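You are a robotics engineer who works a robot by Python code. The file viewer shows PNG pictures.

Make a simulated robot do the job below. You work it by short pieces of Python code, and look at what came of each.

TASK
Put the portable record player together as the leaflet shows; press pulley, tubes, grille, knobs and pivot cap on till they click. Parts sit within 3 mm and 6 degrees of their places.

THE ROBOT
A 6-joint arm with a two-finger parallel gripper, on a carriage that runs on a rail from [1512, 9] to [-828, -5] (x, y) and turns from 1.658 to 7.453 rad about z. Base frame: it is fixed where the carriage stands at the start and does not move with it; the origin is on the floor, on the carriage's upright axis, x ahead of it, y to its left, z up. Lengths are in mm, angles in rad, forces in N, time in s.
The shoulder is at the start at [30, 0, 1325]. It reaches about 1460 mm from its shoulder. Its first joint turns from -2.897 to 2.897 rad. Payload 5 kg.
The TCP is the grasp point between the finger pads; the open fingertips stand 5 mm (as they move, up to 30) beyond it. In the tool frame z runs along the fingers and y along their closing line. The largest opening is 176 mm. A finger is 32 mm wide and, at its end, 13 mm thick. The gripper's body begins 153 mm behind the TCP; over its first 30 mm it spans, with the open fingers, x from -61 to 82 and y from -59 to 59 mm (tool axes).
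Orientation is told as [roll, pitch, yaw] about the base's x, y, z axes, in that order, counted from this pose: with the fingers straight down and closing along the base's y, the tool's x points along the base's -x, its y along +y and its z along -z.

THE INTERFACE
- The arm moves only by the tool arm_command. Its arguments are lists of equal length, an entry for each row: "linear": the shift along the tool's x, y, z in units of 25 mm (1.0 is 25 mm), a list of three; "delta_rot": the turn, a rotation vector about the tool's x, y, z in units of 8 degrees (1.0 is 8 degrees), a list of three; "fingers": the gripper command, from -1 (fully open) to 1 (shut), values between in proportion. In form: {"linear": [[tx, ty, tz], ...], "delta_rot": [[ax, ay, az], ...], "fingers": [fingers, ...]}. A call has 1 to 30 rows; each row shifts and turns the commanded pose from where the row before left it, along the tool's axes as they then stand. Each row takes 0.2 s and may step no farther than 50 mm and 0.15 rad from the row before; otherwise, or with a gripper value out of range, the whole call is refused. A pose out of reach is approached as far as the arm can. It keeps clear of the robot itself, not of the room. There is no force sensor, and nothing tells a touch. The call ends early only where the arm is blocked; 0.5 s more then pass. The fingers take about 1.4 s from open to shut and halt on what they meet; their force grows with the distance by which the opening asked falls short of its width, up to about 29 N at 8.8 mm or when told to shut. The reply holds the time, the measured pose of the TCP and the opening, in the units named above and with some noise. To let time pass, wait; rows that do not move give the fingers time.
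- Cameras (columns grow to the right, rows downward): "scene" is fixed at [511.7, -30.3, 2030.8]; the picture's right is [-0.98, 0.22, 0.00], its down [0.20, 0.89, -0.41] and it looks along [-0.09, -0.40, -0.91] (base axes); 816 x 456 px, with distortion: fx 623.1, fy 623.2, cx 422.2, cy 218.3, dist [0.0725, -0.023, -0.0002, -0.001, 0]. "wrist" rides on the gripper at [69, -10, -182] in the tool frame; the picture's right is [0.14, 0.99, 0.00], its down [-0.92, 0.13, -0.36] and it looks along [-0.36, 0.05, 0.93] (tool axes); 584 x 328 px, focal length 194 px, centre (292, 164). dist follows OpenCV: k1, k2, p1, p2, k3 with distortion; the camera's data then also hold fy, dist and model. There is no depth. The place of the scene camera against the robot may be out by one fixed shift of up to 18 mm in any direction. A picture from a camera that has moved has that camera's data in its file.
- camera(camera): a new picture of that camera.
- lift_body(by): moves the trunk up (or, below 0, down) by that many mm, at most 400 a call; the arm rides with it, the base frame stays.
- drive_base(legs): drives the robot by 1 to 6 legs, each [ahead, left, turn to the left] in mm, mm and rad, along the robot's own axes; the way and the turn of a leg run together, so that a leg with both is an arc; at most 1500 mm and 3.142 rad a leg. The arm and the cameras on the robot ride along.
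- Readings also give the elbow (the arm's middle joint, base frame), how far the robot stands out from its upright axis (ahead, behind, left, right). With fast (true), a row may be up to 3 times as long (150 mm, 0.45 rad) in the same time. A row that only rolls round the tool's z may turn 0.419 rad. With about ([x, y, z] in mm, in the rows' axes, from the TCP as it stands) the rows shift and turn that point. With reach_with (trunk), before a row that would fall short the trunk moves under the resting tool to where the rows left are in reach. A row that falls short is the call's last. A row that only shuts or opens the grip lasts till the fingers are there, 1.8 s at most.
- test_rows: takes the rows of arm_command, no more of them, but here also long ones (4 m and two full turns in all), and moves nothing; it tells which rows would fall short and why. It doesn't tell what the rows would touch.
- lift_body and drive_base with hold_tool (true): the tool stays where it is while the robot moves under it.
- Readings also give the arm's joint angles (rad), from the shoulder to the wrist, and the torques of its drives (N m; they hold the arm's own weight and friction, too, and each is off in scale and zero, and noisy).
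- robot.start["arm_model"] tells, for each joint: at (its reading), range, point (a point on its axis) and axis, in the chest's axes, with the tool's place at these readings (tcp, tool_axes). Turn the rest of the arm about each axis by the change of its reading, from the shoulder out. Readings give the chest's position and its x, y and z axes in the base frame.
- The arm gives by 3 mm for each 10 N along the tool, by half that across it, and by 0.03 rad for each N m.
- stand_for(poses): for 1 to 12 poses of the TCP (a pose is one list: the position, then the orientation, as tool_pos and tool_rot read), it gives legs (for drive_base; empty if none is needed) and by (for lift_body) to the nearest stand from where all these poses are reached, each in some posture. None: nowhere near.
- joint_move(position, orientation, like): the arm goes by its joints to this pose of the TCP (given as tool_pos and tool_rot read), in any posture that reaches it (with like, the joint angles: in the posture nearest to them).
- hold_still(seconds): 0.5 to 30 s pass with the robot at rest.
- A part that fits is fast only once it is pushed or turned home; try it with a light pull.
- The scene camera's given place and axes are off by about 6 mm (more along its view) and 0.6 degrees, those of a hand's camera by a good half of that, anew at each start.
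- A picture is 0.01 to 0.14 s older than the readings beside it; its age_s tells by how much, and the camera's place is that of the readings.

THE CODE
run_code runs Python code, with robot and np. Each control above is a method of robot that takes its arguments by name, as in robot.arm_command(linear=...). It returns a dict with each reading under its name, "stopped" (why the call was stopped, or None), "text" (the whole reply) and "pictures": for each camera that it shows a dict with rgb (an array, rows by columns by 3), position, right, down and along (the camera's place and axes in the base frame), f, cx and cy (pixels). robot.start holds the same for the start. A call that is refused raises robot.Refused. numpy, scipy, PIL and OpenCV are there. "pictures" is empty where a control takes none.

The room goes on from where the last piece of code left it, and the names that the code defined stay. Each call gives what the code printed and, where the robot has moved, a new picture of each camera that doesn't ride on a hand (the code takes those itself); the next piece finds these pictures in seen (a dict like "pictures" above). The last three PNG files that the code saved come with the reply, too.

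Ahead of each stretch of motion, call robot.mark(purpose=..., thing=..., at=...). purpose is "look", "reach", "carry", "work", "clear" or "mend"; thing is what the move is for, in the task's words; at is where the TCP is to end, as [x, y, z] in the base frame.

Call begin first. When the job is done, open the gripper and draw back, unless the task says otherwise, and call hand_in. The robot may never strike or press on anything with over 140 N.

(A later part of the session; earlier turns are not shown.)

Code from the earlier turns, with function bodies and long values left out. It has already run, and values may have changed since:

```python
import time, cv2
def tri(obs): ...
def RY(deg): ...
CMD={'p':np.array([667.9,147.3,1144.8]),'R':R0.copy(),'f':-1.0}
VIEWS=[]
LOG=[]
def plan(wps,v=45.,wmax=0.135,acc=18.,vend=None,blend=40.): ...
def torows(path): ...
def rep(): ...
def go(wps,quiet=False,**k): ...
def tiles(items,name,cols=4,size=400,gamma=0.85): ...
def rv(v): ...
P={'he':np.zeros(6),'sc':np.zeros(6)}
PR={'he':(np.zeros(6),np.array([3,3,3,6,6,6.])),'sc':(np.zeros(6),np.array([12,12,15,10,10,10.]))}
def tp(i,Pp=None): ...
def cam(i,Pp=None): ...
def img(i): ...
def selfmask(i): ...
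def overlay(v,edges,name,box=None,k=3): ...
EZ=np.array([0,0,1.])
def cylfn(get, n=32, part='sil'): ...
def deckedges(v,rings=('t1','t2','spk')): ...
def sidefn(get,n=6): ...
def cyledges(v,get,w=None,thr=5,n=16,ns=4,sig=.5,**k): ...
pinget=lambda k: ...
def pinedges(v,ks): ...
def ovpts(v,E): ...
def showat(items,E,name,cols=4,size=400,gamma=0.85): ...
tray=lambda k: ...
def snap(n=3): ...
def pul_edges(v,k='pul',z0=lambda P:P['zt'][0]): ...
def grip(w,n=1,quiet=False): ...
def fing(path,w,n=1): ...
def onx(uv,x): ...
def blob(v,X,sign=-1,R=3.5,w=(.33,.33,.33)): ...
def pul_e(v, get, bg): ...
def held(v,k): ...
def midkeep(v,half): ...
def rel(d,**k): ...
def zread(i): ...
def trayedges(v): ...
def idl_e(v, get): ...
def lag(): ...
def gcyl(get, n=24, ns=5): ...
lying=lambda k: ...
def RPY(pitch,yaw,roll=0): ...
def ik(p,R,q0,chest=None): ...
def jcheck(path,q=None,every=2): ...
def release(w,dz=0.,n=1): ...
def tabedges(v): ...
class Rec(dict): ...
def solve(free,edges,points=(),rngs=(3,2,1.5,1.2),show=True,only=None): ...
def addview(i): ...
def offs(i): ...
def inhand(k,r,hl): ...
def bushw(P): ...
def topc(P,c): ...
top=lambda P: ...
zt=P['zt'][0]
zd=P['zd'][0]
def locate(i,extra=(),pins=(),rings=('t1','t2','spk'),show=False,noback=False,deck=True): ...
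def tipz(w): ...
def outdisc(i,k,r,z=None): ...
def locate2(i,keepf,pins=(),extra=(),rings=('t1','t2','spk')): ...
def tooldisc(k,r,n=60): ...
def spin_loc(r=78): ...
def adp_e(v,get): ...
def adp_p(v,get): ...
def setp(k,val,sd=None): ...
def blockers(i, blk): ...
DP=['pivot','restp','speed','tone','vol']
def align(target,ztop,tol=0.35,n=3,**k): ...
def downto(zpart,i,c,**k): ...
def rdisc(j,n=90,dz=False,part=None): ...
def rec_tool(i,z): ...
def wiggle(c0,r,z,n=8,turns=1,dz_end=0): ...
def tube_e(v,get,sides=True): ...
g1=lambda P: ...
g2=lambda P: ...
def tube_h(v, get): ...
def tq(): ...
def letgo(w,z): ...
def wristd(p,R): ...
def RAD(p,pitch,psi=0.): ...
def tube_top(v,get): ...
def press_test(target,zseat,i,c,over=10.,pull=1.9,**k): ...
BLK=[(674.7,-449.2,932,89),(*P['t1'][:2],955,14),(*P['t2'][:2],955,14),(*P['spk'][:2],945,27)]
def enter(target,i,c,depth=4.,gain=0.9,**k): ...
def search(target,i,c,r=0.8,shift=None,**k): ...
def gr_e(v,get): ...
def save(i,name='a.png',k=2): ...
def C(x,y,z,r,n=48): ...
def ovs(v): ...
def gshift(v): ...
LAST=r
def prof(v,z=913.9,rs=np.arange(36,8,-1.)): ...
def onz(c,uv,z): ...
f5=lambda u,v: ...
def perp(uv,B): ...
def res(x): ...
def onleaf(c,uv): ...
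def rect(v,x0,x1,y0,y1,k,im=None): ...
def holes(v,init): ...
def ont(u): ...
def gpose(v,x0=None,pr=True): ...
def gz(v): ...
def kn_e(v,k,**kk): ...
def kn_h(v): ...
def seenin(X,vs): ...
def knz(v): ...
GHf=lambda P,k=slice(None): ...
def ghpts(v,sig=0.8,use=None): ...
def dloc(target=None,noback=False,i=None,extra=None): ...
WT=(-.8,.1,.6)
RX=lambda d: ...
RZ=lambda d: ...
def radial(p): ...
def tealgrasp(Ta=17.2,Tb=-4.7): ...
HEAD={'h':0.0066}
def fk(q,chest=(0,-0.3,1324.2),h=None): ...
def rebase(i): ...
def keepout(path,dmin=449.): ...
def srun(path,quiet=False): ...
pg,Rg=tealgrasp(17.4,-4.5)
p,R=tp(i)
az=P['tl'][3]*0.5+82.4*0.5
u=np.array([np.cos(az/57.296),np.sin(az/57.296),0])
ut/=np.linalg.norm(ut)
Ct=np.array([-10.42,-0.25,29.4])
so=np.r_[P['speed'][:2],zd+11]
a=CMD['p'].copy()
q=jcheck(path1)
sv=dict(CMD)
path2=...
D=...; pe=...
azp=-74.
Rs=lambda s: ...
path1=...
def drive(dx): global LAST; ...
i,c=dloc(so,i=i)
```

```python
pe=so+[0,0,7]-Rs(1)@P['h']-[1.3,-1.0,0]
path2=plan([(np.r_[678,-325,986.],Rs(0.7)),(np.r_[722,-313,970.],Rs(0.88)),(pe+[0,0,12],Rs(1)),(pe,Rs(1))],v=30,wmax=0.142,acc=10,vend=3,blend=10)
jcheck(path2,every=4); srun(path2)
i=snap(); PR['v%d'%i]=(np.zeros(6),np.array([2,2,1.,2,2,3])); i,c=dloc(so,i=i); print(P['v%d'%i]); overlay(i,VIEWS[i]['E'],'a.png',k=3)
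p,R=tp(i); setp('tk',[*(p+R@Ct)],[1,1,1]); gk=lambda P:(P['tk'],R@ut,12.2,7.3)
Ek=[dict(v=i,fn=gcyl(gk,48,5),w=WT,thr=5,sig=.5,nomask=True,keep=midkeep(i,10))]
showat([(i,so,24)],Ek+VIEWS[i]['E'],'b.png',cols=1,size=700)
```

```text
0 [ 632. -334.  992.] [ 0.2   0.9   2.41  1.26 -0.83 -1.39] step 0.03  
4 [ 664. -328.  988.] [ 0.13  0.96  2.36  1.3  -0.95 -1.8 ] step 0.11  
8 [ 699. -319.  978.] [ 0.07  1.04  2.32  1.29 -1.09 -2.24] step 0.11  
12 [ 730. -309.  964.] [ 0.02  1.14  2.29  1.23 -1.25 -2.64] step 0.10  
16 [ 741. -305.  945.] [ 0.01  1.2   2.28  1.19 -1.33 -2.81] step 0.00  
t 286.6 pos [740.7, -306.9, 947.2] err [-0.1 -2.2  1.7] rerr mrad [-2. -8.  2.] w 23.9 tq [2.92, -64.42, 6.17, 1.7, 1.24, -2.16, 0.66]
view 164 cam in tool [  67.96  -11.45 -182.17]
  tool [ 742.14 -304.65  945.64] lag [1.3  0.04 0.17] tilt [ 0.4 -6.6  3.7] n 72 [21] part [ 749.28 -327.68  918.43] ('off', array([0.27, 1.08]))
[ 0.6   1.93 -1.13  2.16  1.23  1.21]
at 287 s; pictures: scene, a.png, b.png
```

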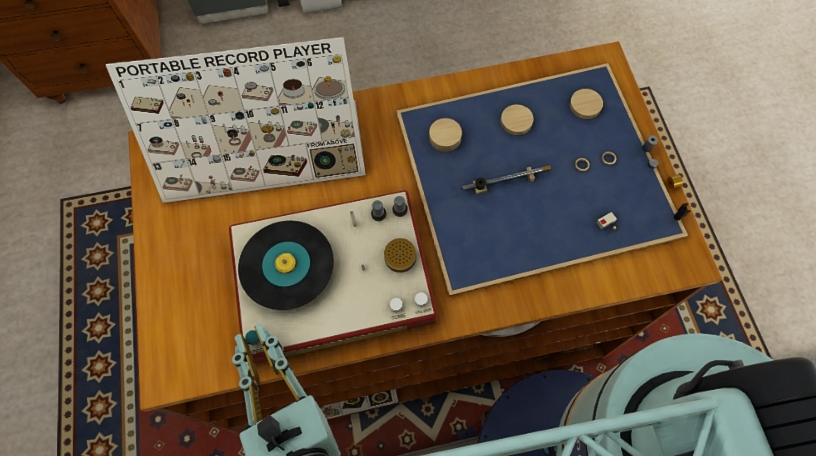

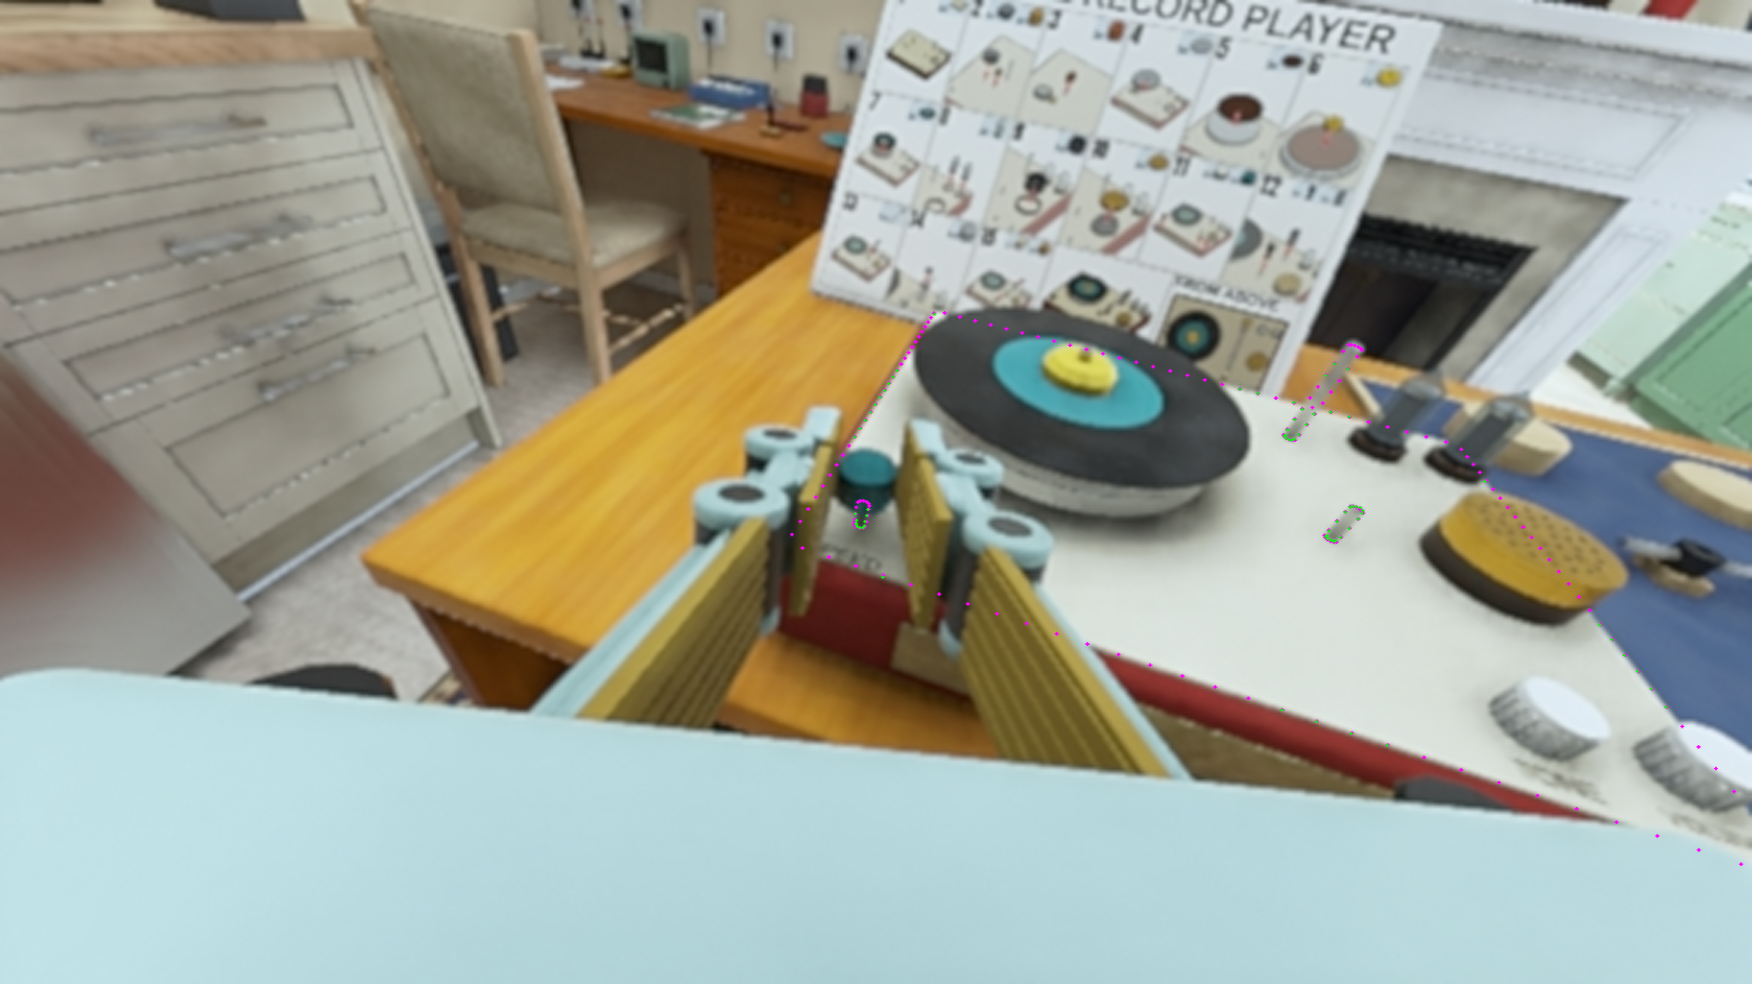

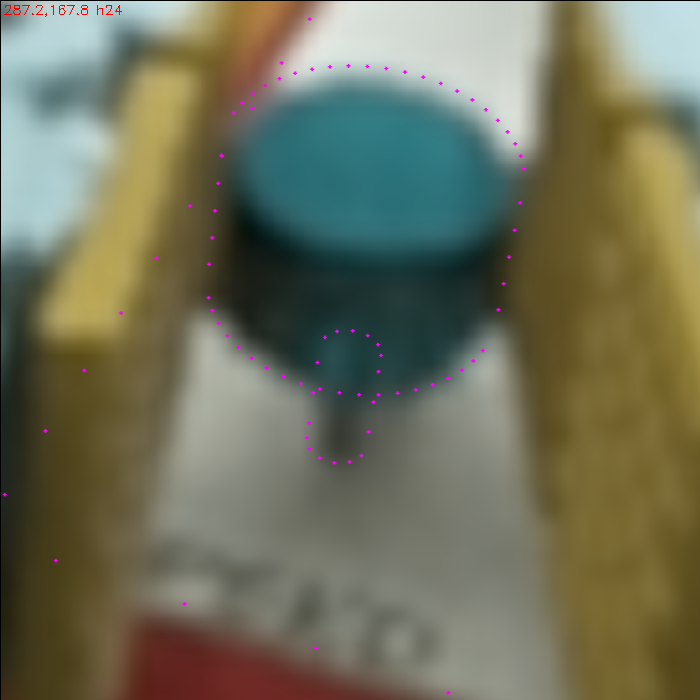

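```python
robot.mark(purpose='work',thing='knob',at=[742.0,-305.5,927.5])
_av=addview
VOFF={'mu':P['v164']*0.7,'sd':np.array([1.3,1.3,.9,2,2,2.5])}
def addview(i):
    P.setdefault('v%d'%i,VOFF['mu'].copy()); PR['v%d'%i]=(VOFF['mu'].copy(),VOFF['sd'].copy())
DP[:]=['pivot','restp']
i,c,ok=enter(so,i,c,depth=4.); print(ok)
p,R=tp(i); P['tk']=p+R@Ct; gk=lambda P:(P['tk'],R@ut,12.2,7.3); Ek=[dict(v=i,fn=gcyl(gk,48,5))]
showat([(i,so,24)],Ek+pinedges(i,['speed']),'b.png',cols=1,size=700)
```

```text
view 165 cam in tool [  69.17  -11.67 -182.3 ]
  tool [ 742.25 -305.95  934.56] lag [ 1.65 -0.28  0.3 ] tilt [4.1 1.4 4.3] n 65 [20] part [ 749.18 -328.87  907.21] ('off', array([ 0.17, -0.11]))
   tq [1.46, -63.81, 6.44, -0.47, 1.27, -2.16, 0.7]
True
at 288 s; pictures: scene, b.png
```

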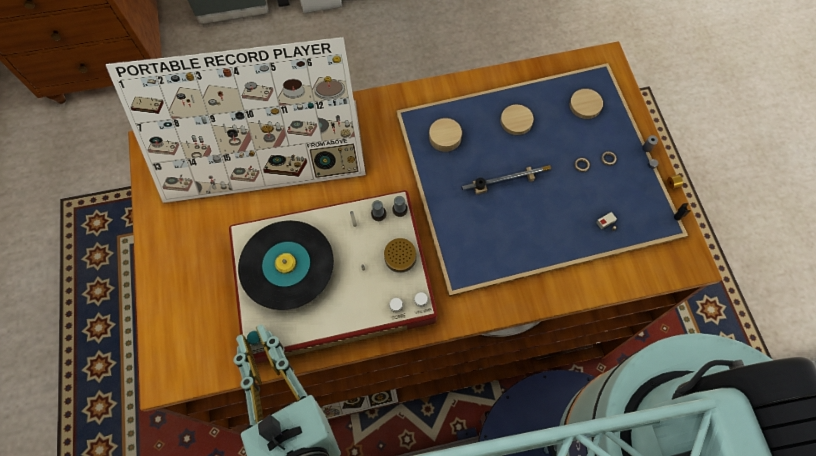

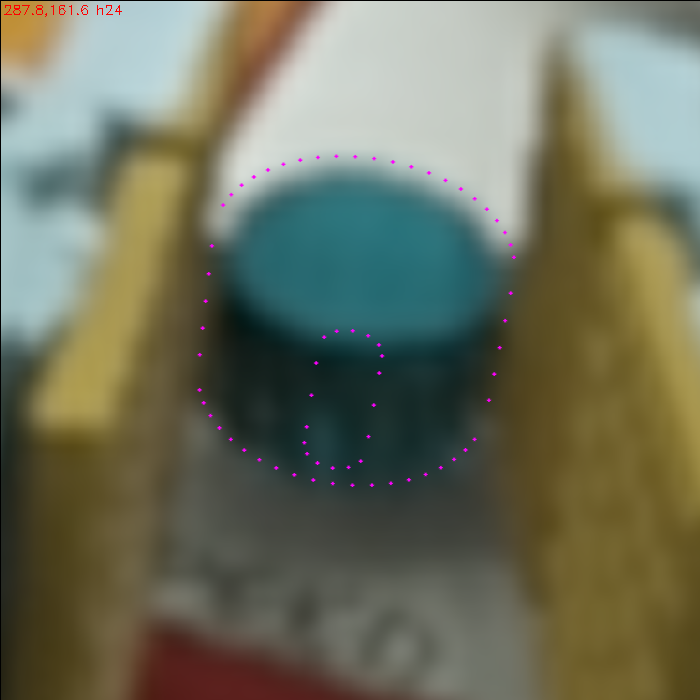

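```python
xy=CMD['p'][:2].copy()
go([(np.r_[xy,924.0],)],v=2.5,acc=3,vend=1.5,quiet=True); i,c=dloc(so); tq(); print(LAST['width'])
p,R=tp(i); P['tk']=p+R@Ct; gk=lambda P:(P['tk'],R@ut,12.2,7.3); Ek=[dict(v=i,fn=gcyl(gk,48,5))]
gs=lambda P:(np.r_[so[:2],zd+7.5],EZ,12.2,7.3)
tiles([(img(i),cam(i).proj(so),24,ovpts(i,Ek)),(img(i),cam(i).proj(so),24,ovpts(i,[dict(v=i,fn=gcyl(gs,48,5))]))],'b.png',cols=2,size=700)
```

```text
view 166 cam in tool [  69.33   -8.21 -182.07]
  tool [ 742.33 -305.92  928.32] lag [ 1.74 -0.26  4.32] tilt [-2.1 -2.2  1. ] n 65 [22] part [ 749.29 -329.04  901.14] ('off', array([ 0.28, -0.28]))
   tq [2.29, -54.43, 5.98, -0.24, 0.05, 0.87, 0.44]
23.9
at 289 s; pictures: scene, b.png
```

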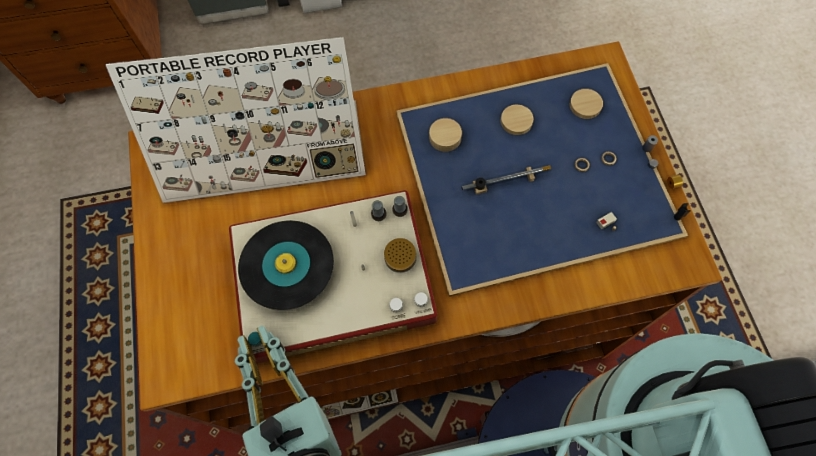

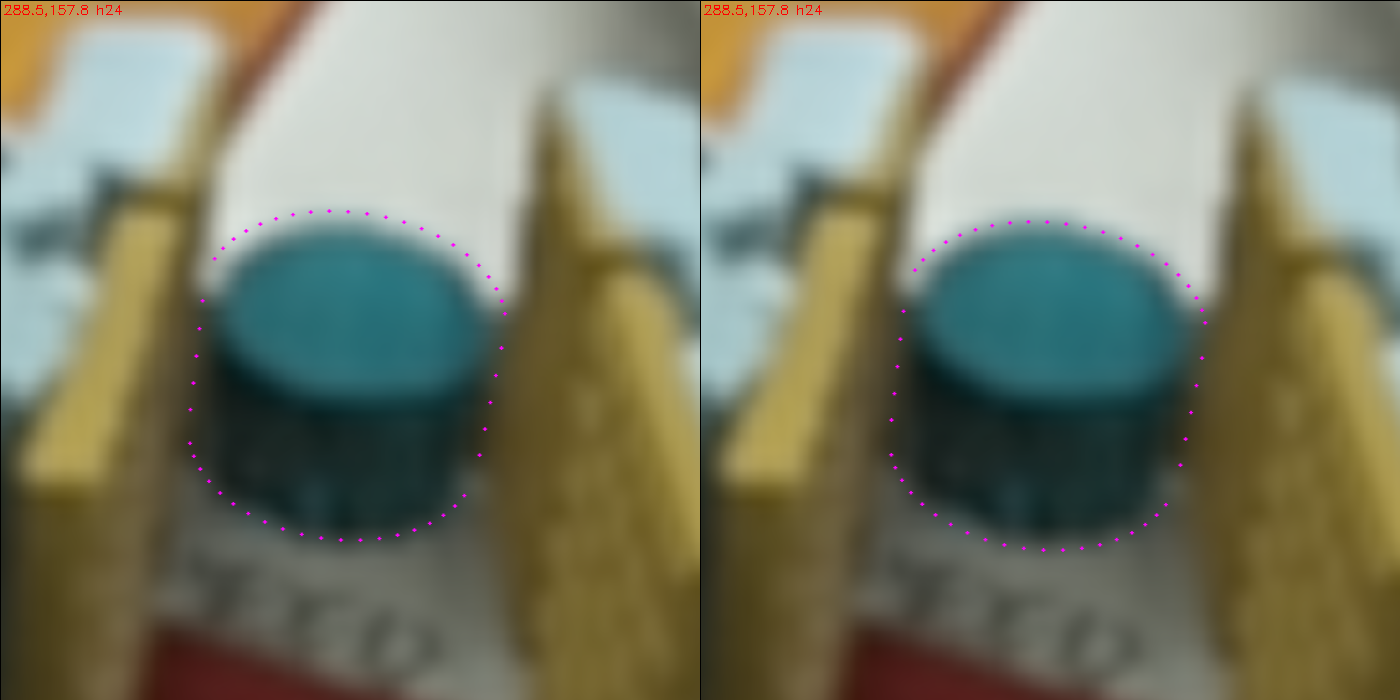

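```python
go([(np.r_[xy,921.0],)],v=2,acc=3,vend=1.5,quiet=True); i,c=dloc(so); tq(); print(LAST['width'])
p,R=tp(i); P['tk']=p+R@Ct; gk=lambda P:(P['tk'],R@ut,12.2,7.3); Ek=[dict(v=i,fn=gcyl(gk,48,5))]
tiles([(img(i),cam(i).proj(so),24,ovpts(i,Ek)),(img(i),cam(i).proj(so),24,ovpts(i,[dict(v=i,fn=gcyl(gs,48,5))]))],'b.png',cols=2,size=700)
```

```text
view 167 cam in tool [  68.6   -10.27 -181.06]
  tool [ 742.17 -305.3   927.98] lag [1.57 0.36 6.98] tilt [-11.1  -4.2   2.7] n 66 [20] part [ 749.22 -328.66  901.02] ('off', array([0.21, 0.1 ]))
   tq [0.84, -49.9, 6.42, -1.64, -1.3, 2.96, 0.64]
23.9
at 290 s; pictures: scene, b.png
```

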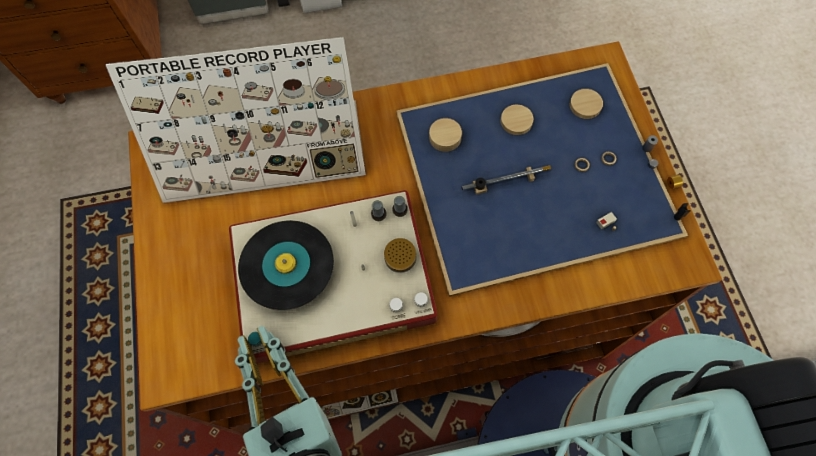

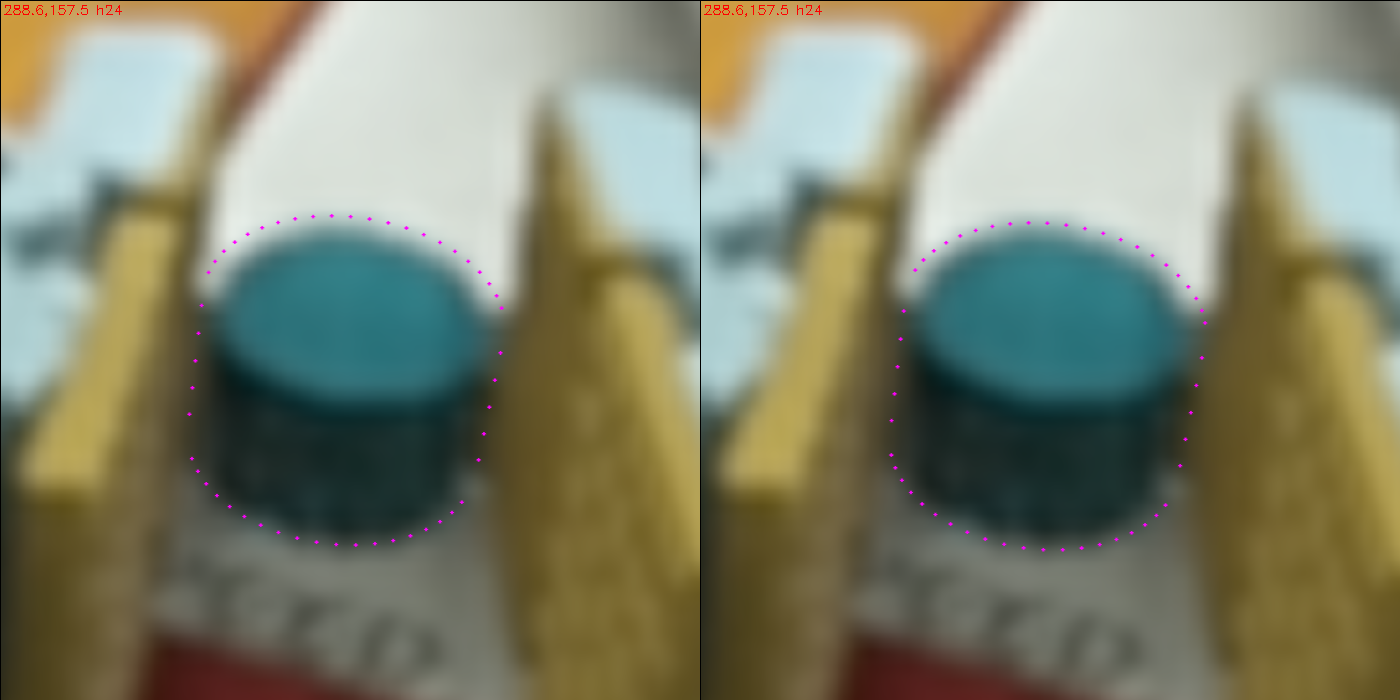

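```python
robot.mark(purpose='clear',thing='knob',at=[742.0,-305.5,928.0])
letgo(40,927.6); i,c=dloc(so)
Xr=np.array([-106,-412,870.])
def bestviews(X,n=8,vs=None):
    L=[]
    for v in (vs or range(2,len(VIEWS))):
        cm=cam(v); d=X-cm.pos
        if d@cm.R[:,2]<40: continue
        u=cm.proj(X)
        if not(8<u[0]<576 and 8<u[1]<320): continue
        if selfmask(v)[int(u[1]),int(u[0])]: continue
        s=np.linalg.svd(np.array([cm.proj(X+e)-u for e in np.eye(3)]))[1]; L.append((round(float(np.sqrt(s[0]*s[1])),2),v,np.round(d/np.linalg.norm(d),2).tolist()))
    return sorted(L)[::-1][:n]
B=bestviews(Xr,16); print(B)
tiles([(img(v),cam(v).proj(Xr),40*s) for s,v,d in B[:12]],'a.png',cols=4,size=400,gamma=0.5)
tiles([(img(i),cam(i).proj(so),24,ovpts(i,[dict(v=i,fn=gcyl(gs,48,5))]))],'b.png',cols=1,size=600)
```

```text
view 168 cam in tool [  68.75   -9.82 -182.12]
  tool [ 742.32 -305.54  928.19] lag [1.72 0.12 0.59] tilt [4.8 1.1 1. ] n 71 [18] part [ 749.19 -328.47  900.82] ('off', array([0.18, 0.29]))
[(1.3, 86, [-0.77, -0.18, -0.61]), (1.24, 31, [-0.53, 0.06, -0.85]), (1.23, 30, [-0.53, 0.06, -0.85]), (1.12, 25, [-0.82, 0.09, -0.57]), (1.06, 29, [-0.48, 0.12, -0.87]), (1.02, 85, [-0.72, -0.16, -0.68]), (1.0, 24, [-0.79, 0.09, -0.6]), (0.73, 159, [-0.03, -0.46, -0.89]), (0.7, 160, [-0.06, -0.55, -0.83])]
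at 291 s; pictures: scene, a.png, b.png
```

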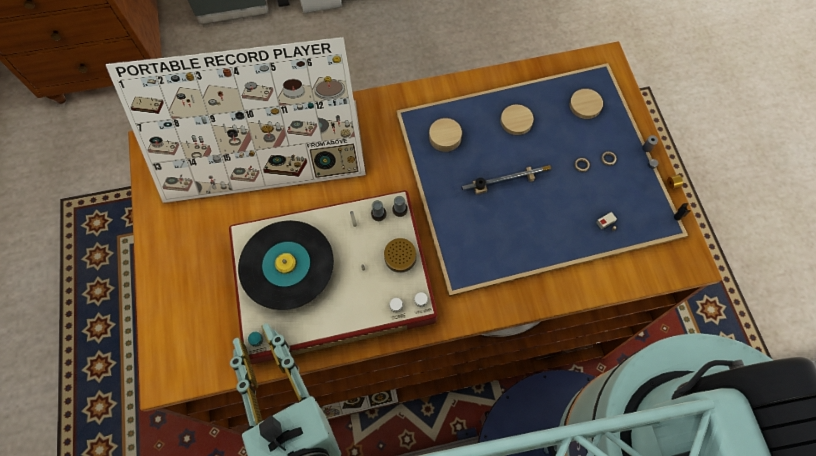

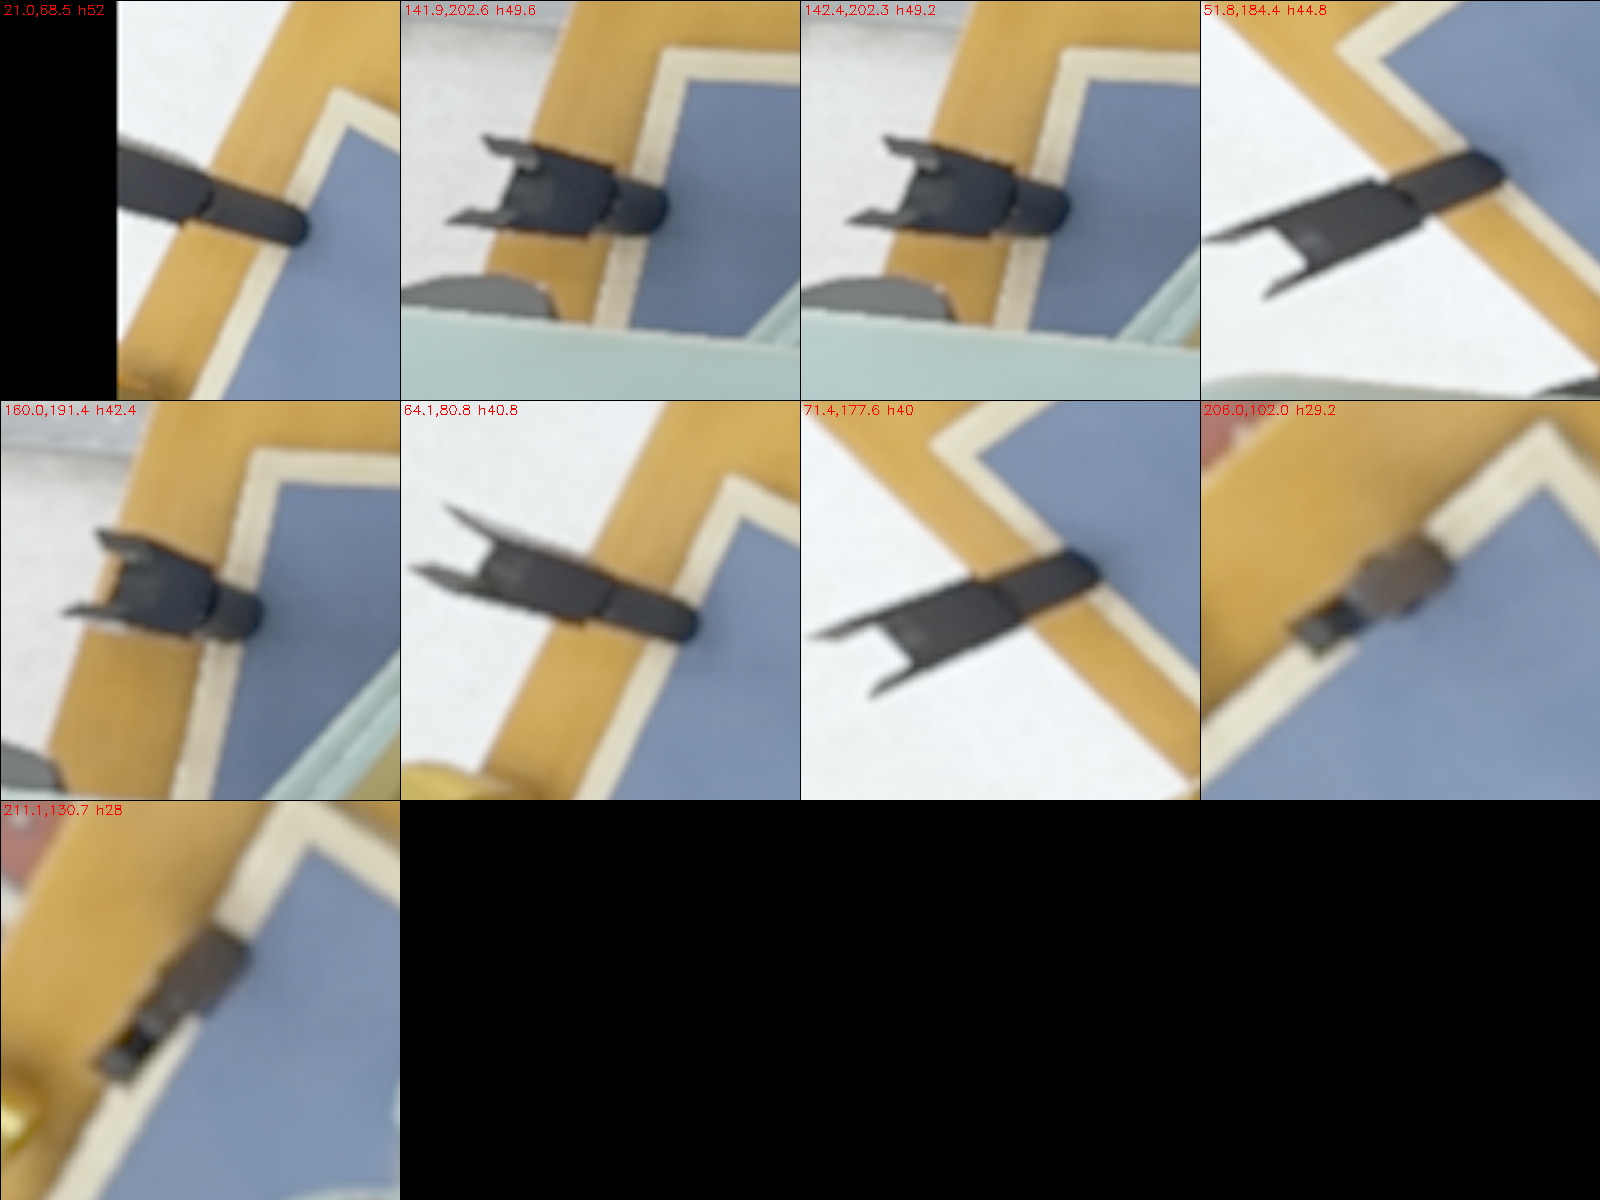

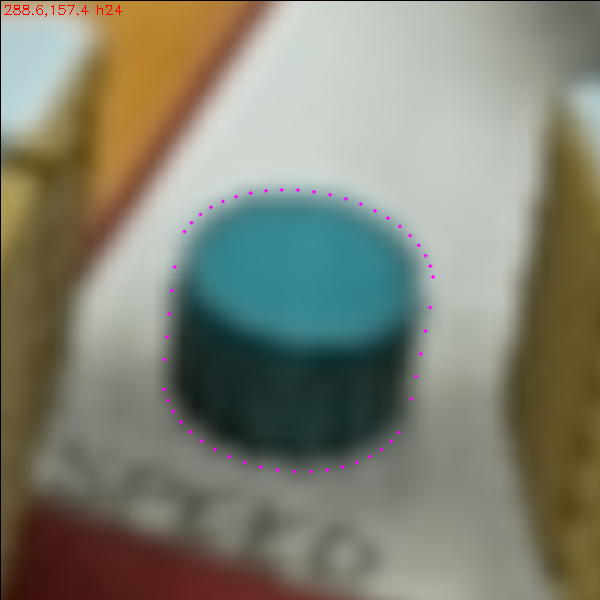

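```python
import itertools
def boxfn(get,n=(3,3,3),inner=False):
    # get(P)->(centre, 3x3 axes as columns, half sizes)
    def fn(P,c):
        C,A,h=get(P); h=np.asarray(h,float); Xs=[];Ts=[];Os=[];vs=[]
        for k in range(3):
            a,b=(k+1)%3,(k+2)%3; t=np.linspace(-1,1,2*n[k]+1)[1::2][:,None]*h[k]*A[:,k]
            for sa in(-1,1):
                for sb in(-1,1):
                    X=C+sa*h[a]*A[:,a]+sb*h[b]*A[:,b]+t; d=c.pos-X; fa=sa*(d@A[:,a])>0; fb=sb*(d@A[:,b])>0
                    Xs.append(X);Ts.append(np.tile(A[:,k],(len(X),1)));Os.append(np.tile(sa*A[:,a]+sb*A[:,b],(len(X),1)));vs.append((fa&fb) if inner else (fa!=fb))
        return np.vstack(Xs),np.vstack(Ts),np.vstack(Os),np.concatenate(vs)
    return fn
def boxverts(g): C,A,h=g; return np.array([C+A@(np.array(s)*h) for s in itertools.product((-1,1),repeat=3)])
def cylverts(g):
    C,ax,r,hl=g; ax=ax/np.linalg.norm(ax); e1=np.cross(ax,[0.3,0.2,0.93]); e1/=np.linalg.norm(e1); e2=np.cross(ax,e1); a=np.arange(20)*np.pi/10; O=np.cos(a)[:,None]*e1+np.sin(a)[:,None]*e2
    return np.vstack([C+r*O+s*hl*ax for s in(-1,1)])
def unionE(v,prims,margin=1.2,keep=None,**k):
    # prims: list of ('b',get,n) or ('c',get,n,ns); silhouette of the union
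    E=[]
    for j,pr in enumerate(prims):
        def kp(uv,X,j=j):
            ok=np.ones(len(uv),bool); cm=cam(v)
            for m_,o in enumerate(prims):
                if m_==j: continue
                H=cv2.convexHull(cm.proj(boxverts(o[1](P)) if o[0]=='b' else cylverts(o[1](P))).astype(np.float32))
                ok&=np.array([cv2.pointPolygonTest(H,(float(a),float(b)),True)<-margin for a,b in uv])
            return ok if keep is None else ok&keep(uv,X)
        kk=dict(k); kk.update(pr[-1] if isinstance(pr[-1],dict) else {})
        E.append(dict(v=v,fn=boxfn(pr[1],pr[2]) if pr[0]=='b' else gcyl(pr[1],pr[2],pr[3]),keep=kp,**kk))
    return E
def ovk(v,E):
    c=cam(v); o=[np.zeros((0,2))]
    for e in E:
        if e['v']==v:
            X,_,_,vis=e['fn'](P,c); u=c.proj(X); k=vis&(e['keep'](u,X) if e.get('keep') else True); o.append(u[k])
    return np.vstack(o)
def showk(items,E,name,cols=4,size=400,gamma=0.7): tiles([(img(v),cam(v).proj(np.array(X,float)),h,ovk(v,E)) for v,X,h in items],name,cols,size,gamma)
# rough triangulation from picked pixels
def tl(v,X,h,u,w_,size=400): return cam(v).proj(np.array(X,float))+(np.array([u,w_])-size/2)*2*h/size
pa=tri([(cam(31),tl(31,Xr,49.6,85,137)),(cam(24),tl(24,Xr,40,10,237)),(cam(85),tl(85,Xr,40.8,45,104))]); print(pa)
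pb_=tri([(cam(31),tl(31,Xr,49.6,47,220)),(cam(24),tl(24,Xr,40,70,295)),(cam(85),tl(85,Xr,40.8,10,168))]); print(pb_)
setp('rest',[-102.5,-414,90.,849.],[6,6,25,0.5]); setp('rs',[6.,22,8,4.5,43,56,2.],[1.5,5,2,2,5,5,1])
def restprims(pose=lambda P:(np.r_[P['rest'][:2],P['rest'][3]],rv([0,0,P['rest'][2]/57.296]))):
    def W(P,c,h): O,A=pose(P); return O+A@np.array(c),A,np.array(h)
    def cy(P): O,A=pose(P); s=P['rs']; return O+A[:,2]*s[1]/2,A[:,2],s[0],s[1]/2
    S=lambda P:P['rs']
    return [('c',cy,16,4),('b',lambda P:W(P,[0,0,(S(P)[1]+S(P)[4])/2],[S(P)[2],S(P)[3],(S(P)[4]-S(P)[1])/2]),(3,2,5))]+[('b',lambda P,s=s:W(P,[s*(S(P)[2]-S(P)[6]/2),0,(S(P)[4]+S(P)[5])/2],[S(P)[6]/2,S(P)[3],(S(P)[5]-S(P)[4])/2]),(1,2,4)) for s in(-1,1)]
RV=(86,31,25,29,85,24,159,160,154)
Er=sum([unionE(v,restprims(),w=(-.4,-.4,-.2),thr=6,sig=.5) for v in RV],[])
showk([(v,Xr,h) for v,h in zip(RV,(52,50,45,42,41,40,29,28,40))],Er,'a.png',cols=5,size=330,gamma=0.5)
```

```text
(array([-113.34, -403.53,  897.83]), [array([-0.25, -0.34]), array([-0.04,  0.1 ]), array([0.36, 0.31])])
(array([-113.91, -419.68,  898.14]), [array([ 0.39, -0.18]), array([0.09, 0.32]), array([ 0.04, -0.17])])
at 291 s; pictures: a.png
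```

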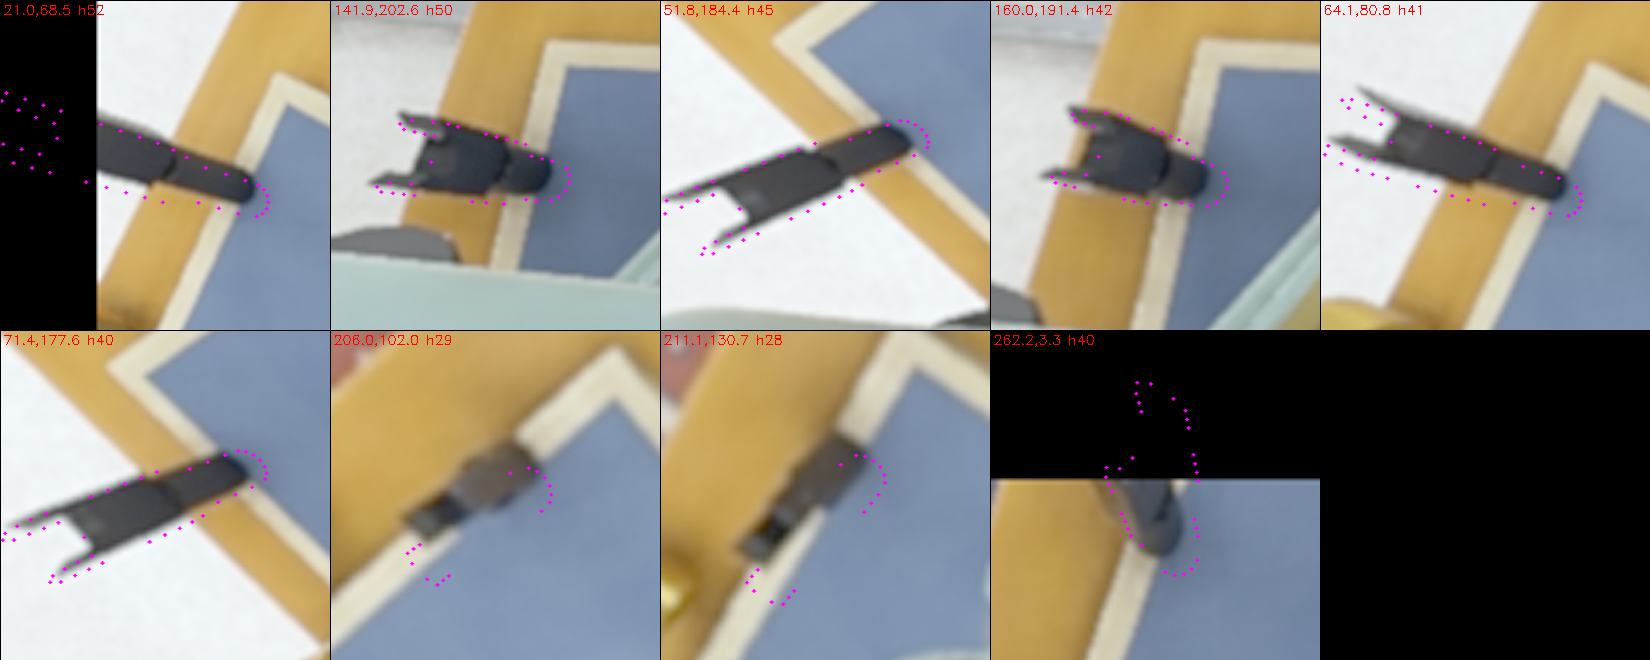

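```python
setp('rest',[-109.5,-411.7,88.,849.],[6,6,25,0.4]); setp('rs',[6.,20,8.7,4.2,39,49.3,2.],[1.5,5,2,2,5,5,1])
solve(['rest','rs'],Er,rngs=(3,2,1.5,1.2))
showk([(v,Xr,h) for v,h in zip(RV,(52,50,45,42,41,40,29,28,40))],Er,'a.png',cols=4,size=420,gamma=0.5)
```

```text
n 247 med|r| 0.3
  rest [-109.28 -412.06   85.63  848.79] +- [0.1  0.04 0.73 0.17]
  rs [ 6.79 22.34  8.35  4.2  39.09 49.15  2.82] +- [0.08 1.15 0.06 0.16 0.31 0.26 0.13]
at 291 s; pictures: a.png
```

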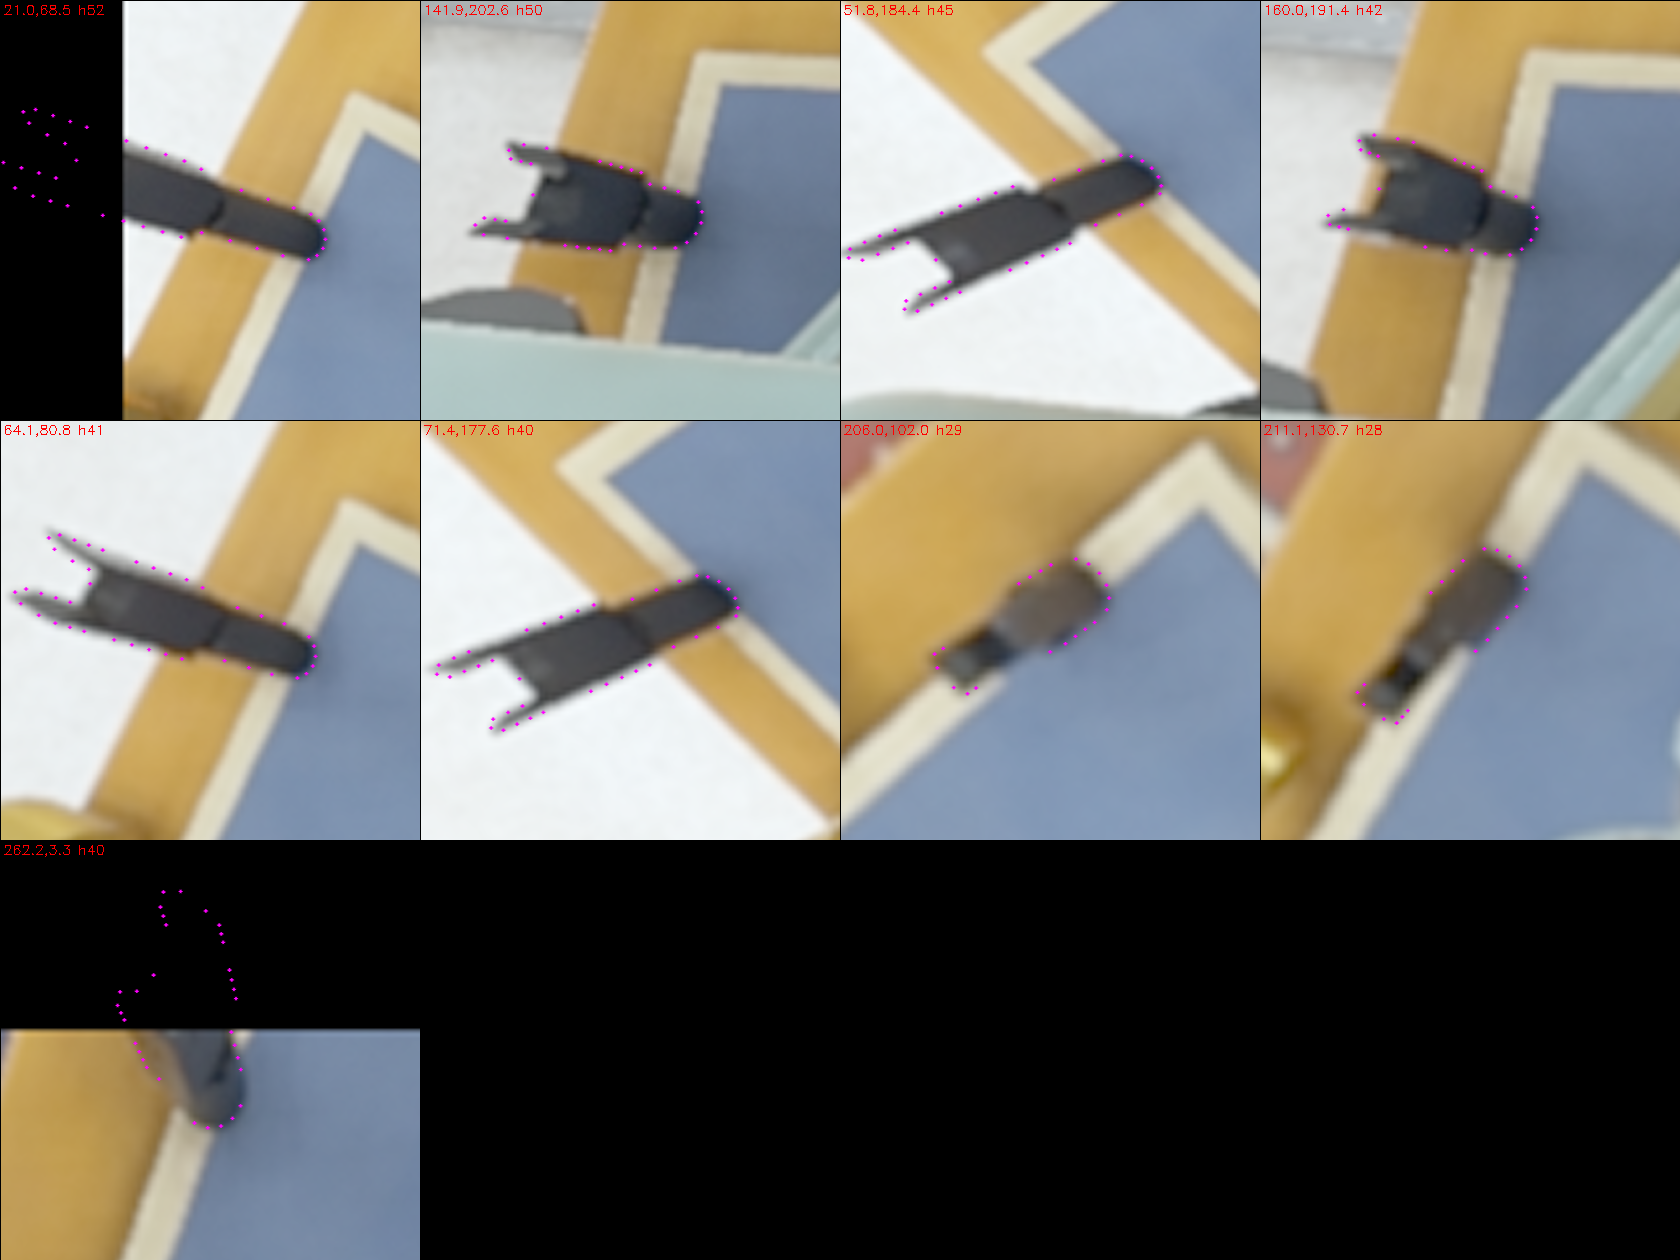

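```python
items=[]
for X,hh in (([-103,-575,862.],38),([-107,-535,856.],25),([-133,-487,850.],28)):
    B=bestviews(np.array(X),12); print(X,B)
    seen_=[];L=[]
    for s,v,d in B:
        if all(np.linalg.norm(np.array(d)-q)>0.08 for q in seen_): seen_.append(np.array(d)); L.append((s,v))
    L=(L+[(0.73,159),(0.7,160)])[:5]
    while len(L)<5: L.append(L[-1])
    print([v for s,v in L]); items+=[(img(v),cam(v).proj(np.array(X)),hh*s) for s,v in L]
tiles(items,'a.png',cols=5,size=360,gamma=0.7)
```

```text
[-103, -575, 862.0] [(1.46, 65, [-0.11, 0.53, -0.84]), (1.46, 64, [-0.11, 0.54, -0.84]), (1.43, 63, [-0.11, 0.53, -0.84]), (1.33, 62, [-0.1, 0.51, -0.85]), (1.0, 85, [-0.62, -0.51, -0.6]), (0.91, 155, [-0.21, -0.44, -0.87]), (0.64, 159, [-0.01, -0.72, -0.69])]
[65, 85, 155, 159, 159]
[-107, -535, 856.0] [(1.49, 63, [-0.11, 0.63, -0.77]), (1.39, 62, [-0.1, 0.61, -0.79]), (0.96, 85, [-0.64, -0.43, -0.63]), (0.95, 155, [-0.24, -0.28, -0.93]), (0.88, 154, [-0.23, -0.27, -0.93]), (0.65, 159, [-0.02, -0.67, -0.74]), (0.58, 160, [-0.05, -0.73, -0.68])]
[63, 85, 155, 159, 160]
[-133, -487, 850.0] [(1.06, 155, [-0.34, -0.08, -0.94]), (0.97, 154, [-0.32, -0.08, -0.94]), (0.95, 85, [-0.7, -0.32, -0.64]), (0.69, 159, [-0.09, -0.58, -0.81]), (0.63, 160, [-0.12, -0.66, -0.74])]
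[155, 85, 159, 160, 159]
at 291 s; pictures: a.png
```

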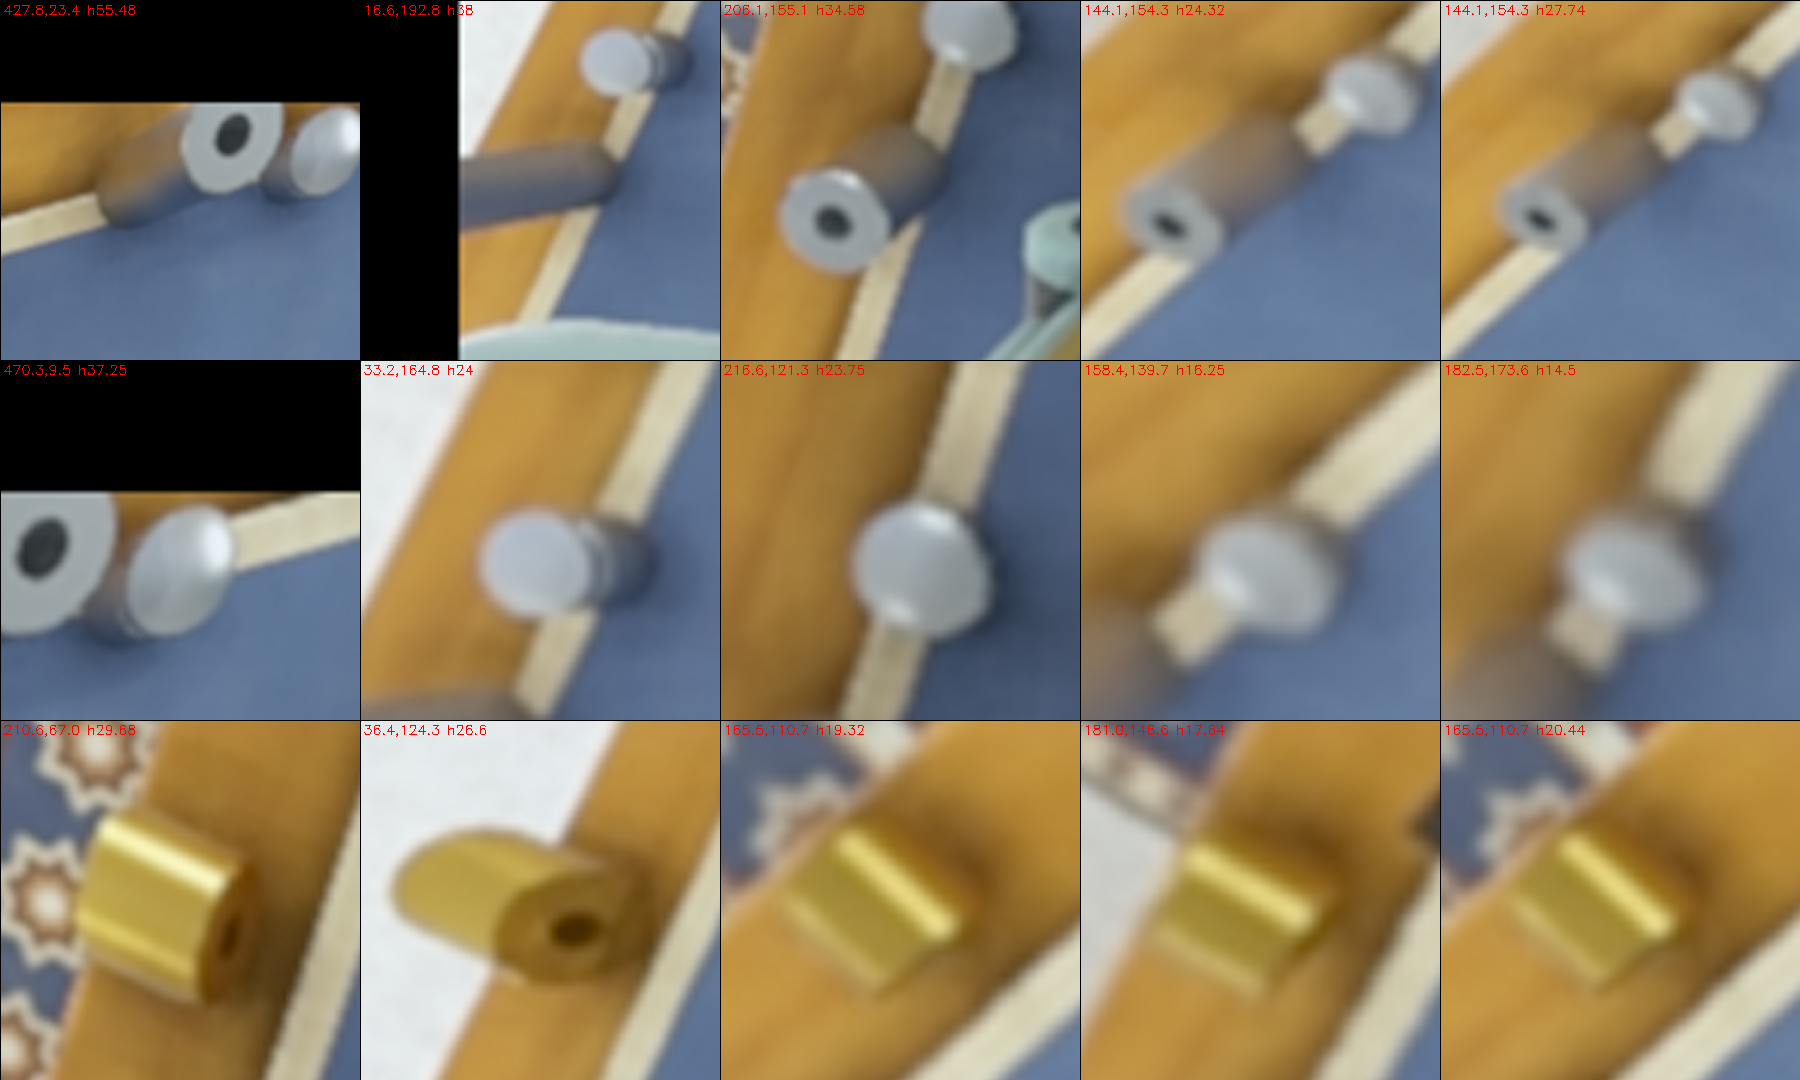

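```python
setp('pil',[-104,-575,36,11],[6,6,6,2]); setp('cap',[-105,-537,11,9],[6,6,5,2]); setp('cw',[-133,-487,851.5,3.,13,10.5],[6,6,2,15,2,3])
t0=tri([(cam(65),tl(65,[-103,-575,862.],55.48,233,135,360)),(cam(155),tl(155,[-103,-575,862.],34.58,113,222,360)),(cam(159),tl(159,[-103,-575,862.],24.32,89,226,360))]); print(t0)
setp('pil',[*t0[0][:2],t0[0][2]-zt,11],[2,2,2,2])
Ep=sum([cyledges(v,tray('pil'),w=None,thr=5,n=28,ns=5)+[dict(v=v,fn=cylfn(tray('pil'),28,'near'),w=(.3,.3,.4),thr=5,sig=.5)] for v in (65,85,154,155,159,160)],[])
solve(['pil'],Ep,rngs=(3,2,1.5,1.2))
Ec=sum([cyledges(v,tray('cap'),w=None,thr=5,n=24,ns=2) for v in (63,85,154,155,159,160)],[])
solve(['cap'],Ec,rngs=(4,3,2,1.5,1.2))
Ew=[dict(v=v,fn=gcyl(lying('cw'),28,5),w=None,thr=5,sig=.5) for v in (154,155,85,159,160)]
solve(['cw'],Ew,rngs=(4,3,2,1.5,1.2))
items=[(v,np.r_[P['pil'][:2],865],h) for v,h in ((65,50),(85,38),(155,30),(159,24),(160,24))]+[(v,np.r_[P['cap'][:2],855],h) for v,h in ((63,30),(85,20),(155,18),(159,14),(160,14))]+[(v,P['cw'][:3],h) for v,h in ((154,25),(85,27),(155,27),(159,18),(160,18))]
showk(items,Ep+Ec+Ew,'a.png',cols=5,size=360)
```

```text
(array([-106.41, -578.41,  884.69]), [array([ 0.17, -0.57]), array([-0.08,  0.2 ]), array([0.28, 0.02])])
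n 184 med|r| 0.48
  pil [-106.47 -578.49   35.31   10.59] +- [0.06 0.07 0.12 0.05]
n 121 med|r| 0.44
  cap [-102.23 -537.4    10.31    9.09] +- [0.09 0.1  0.2  0.08]
n 128 med|r| 0.92
  cw [-135.06 -490.07  847.69    0.15   12.49   10.58] +- [0.14 0.13 0.31 0.87 0.13 0.11]
at 291 s; pictures: a.png
```

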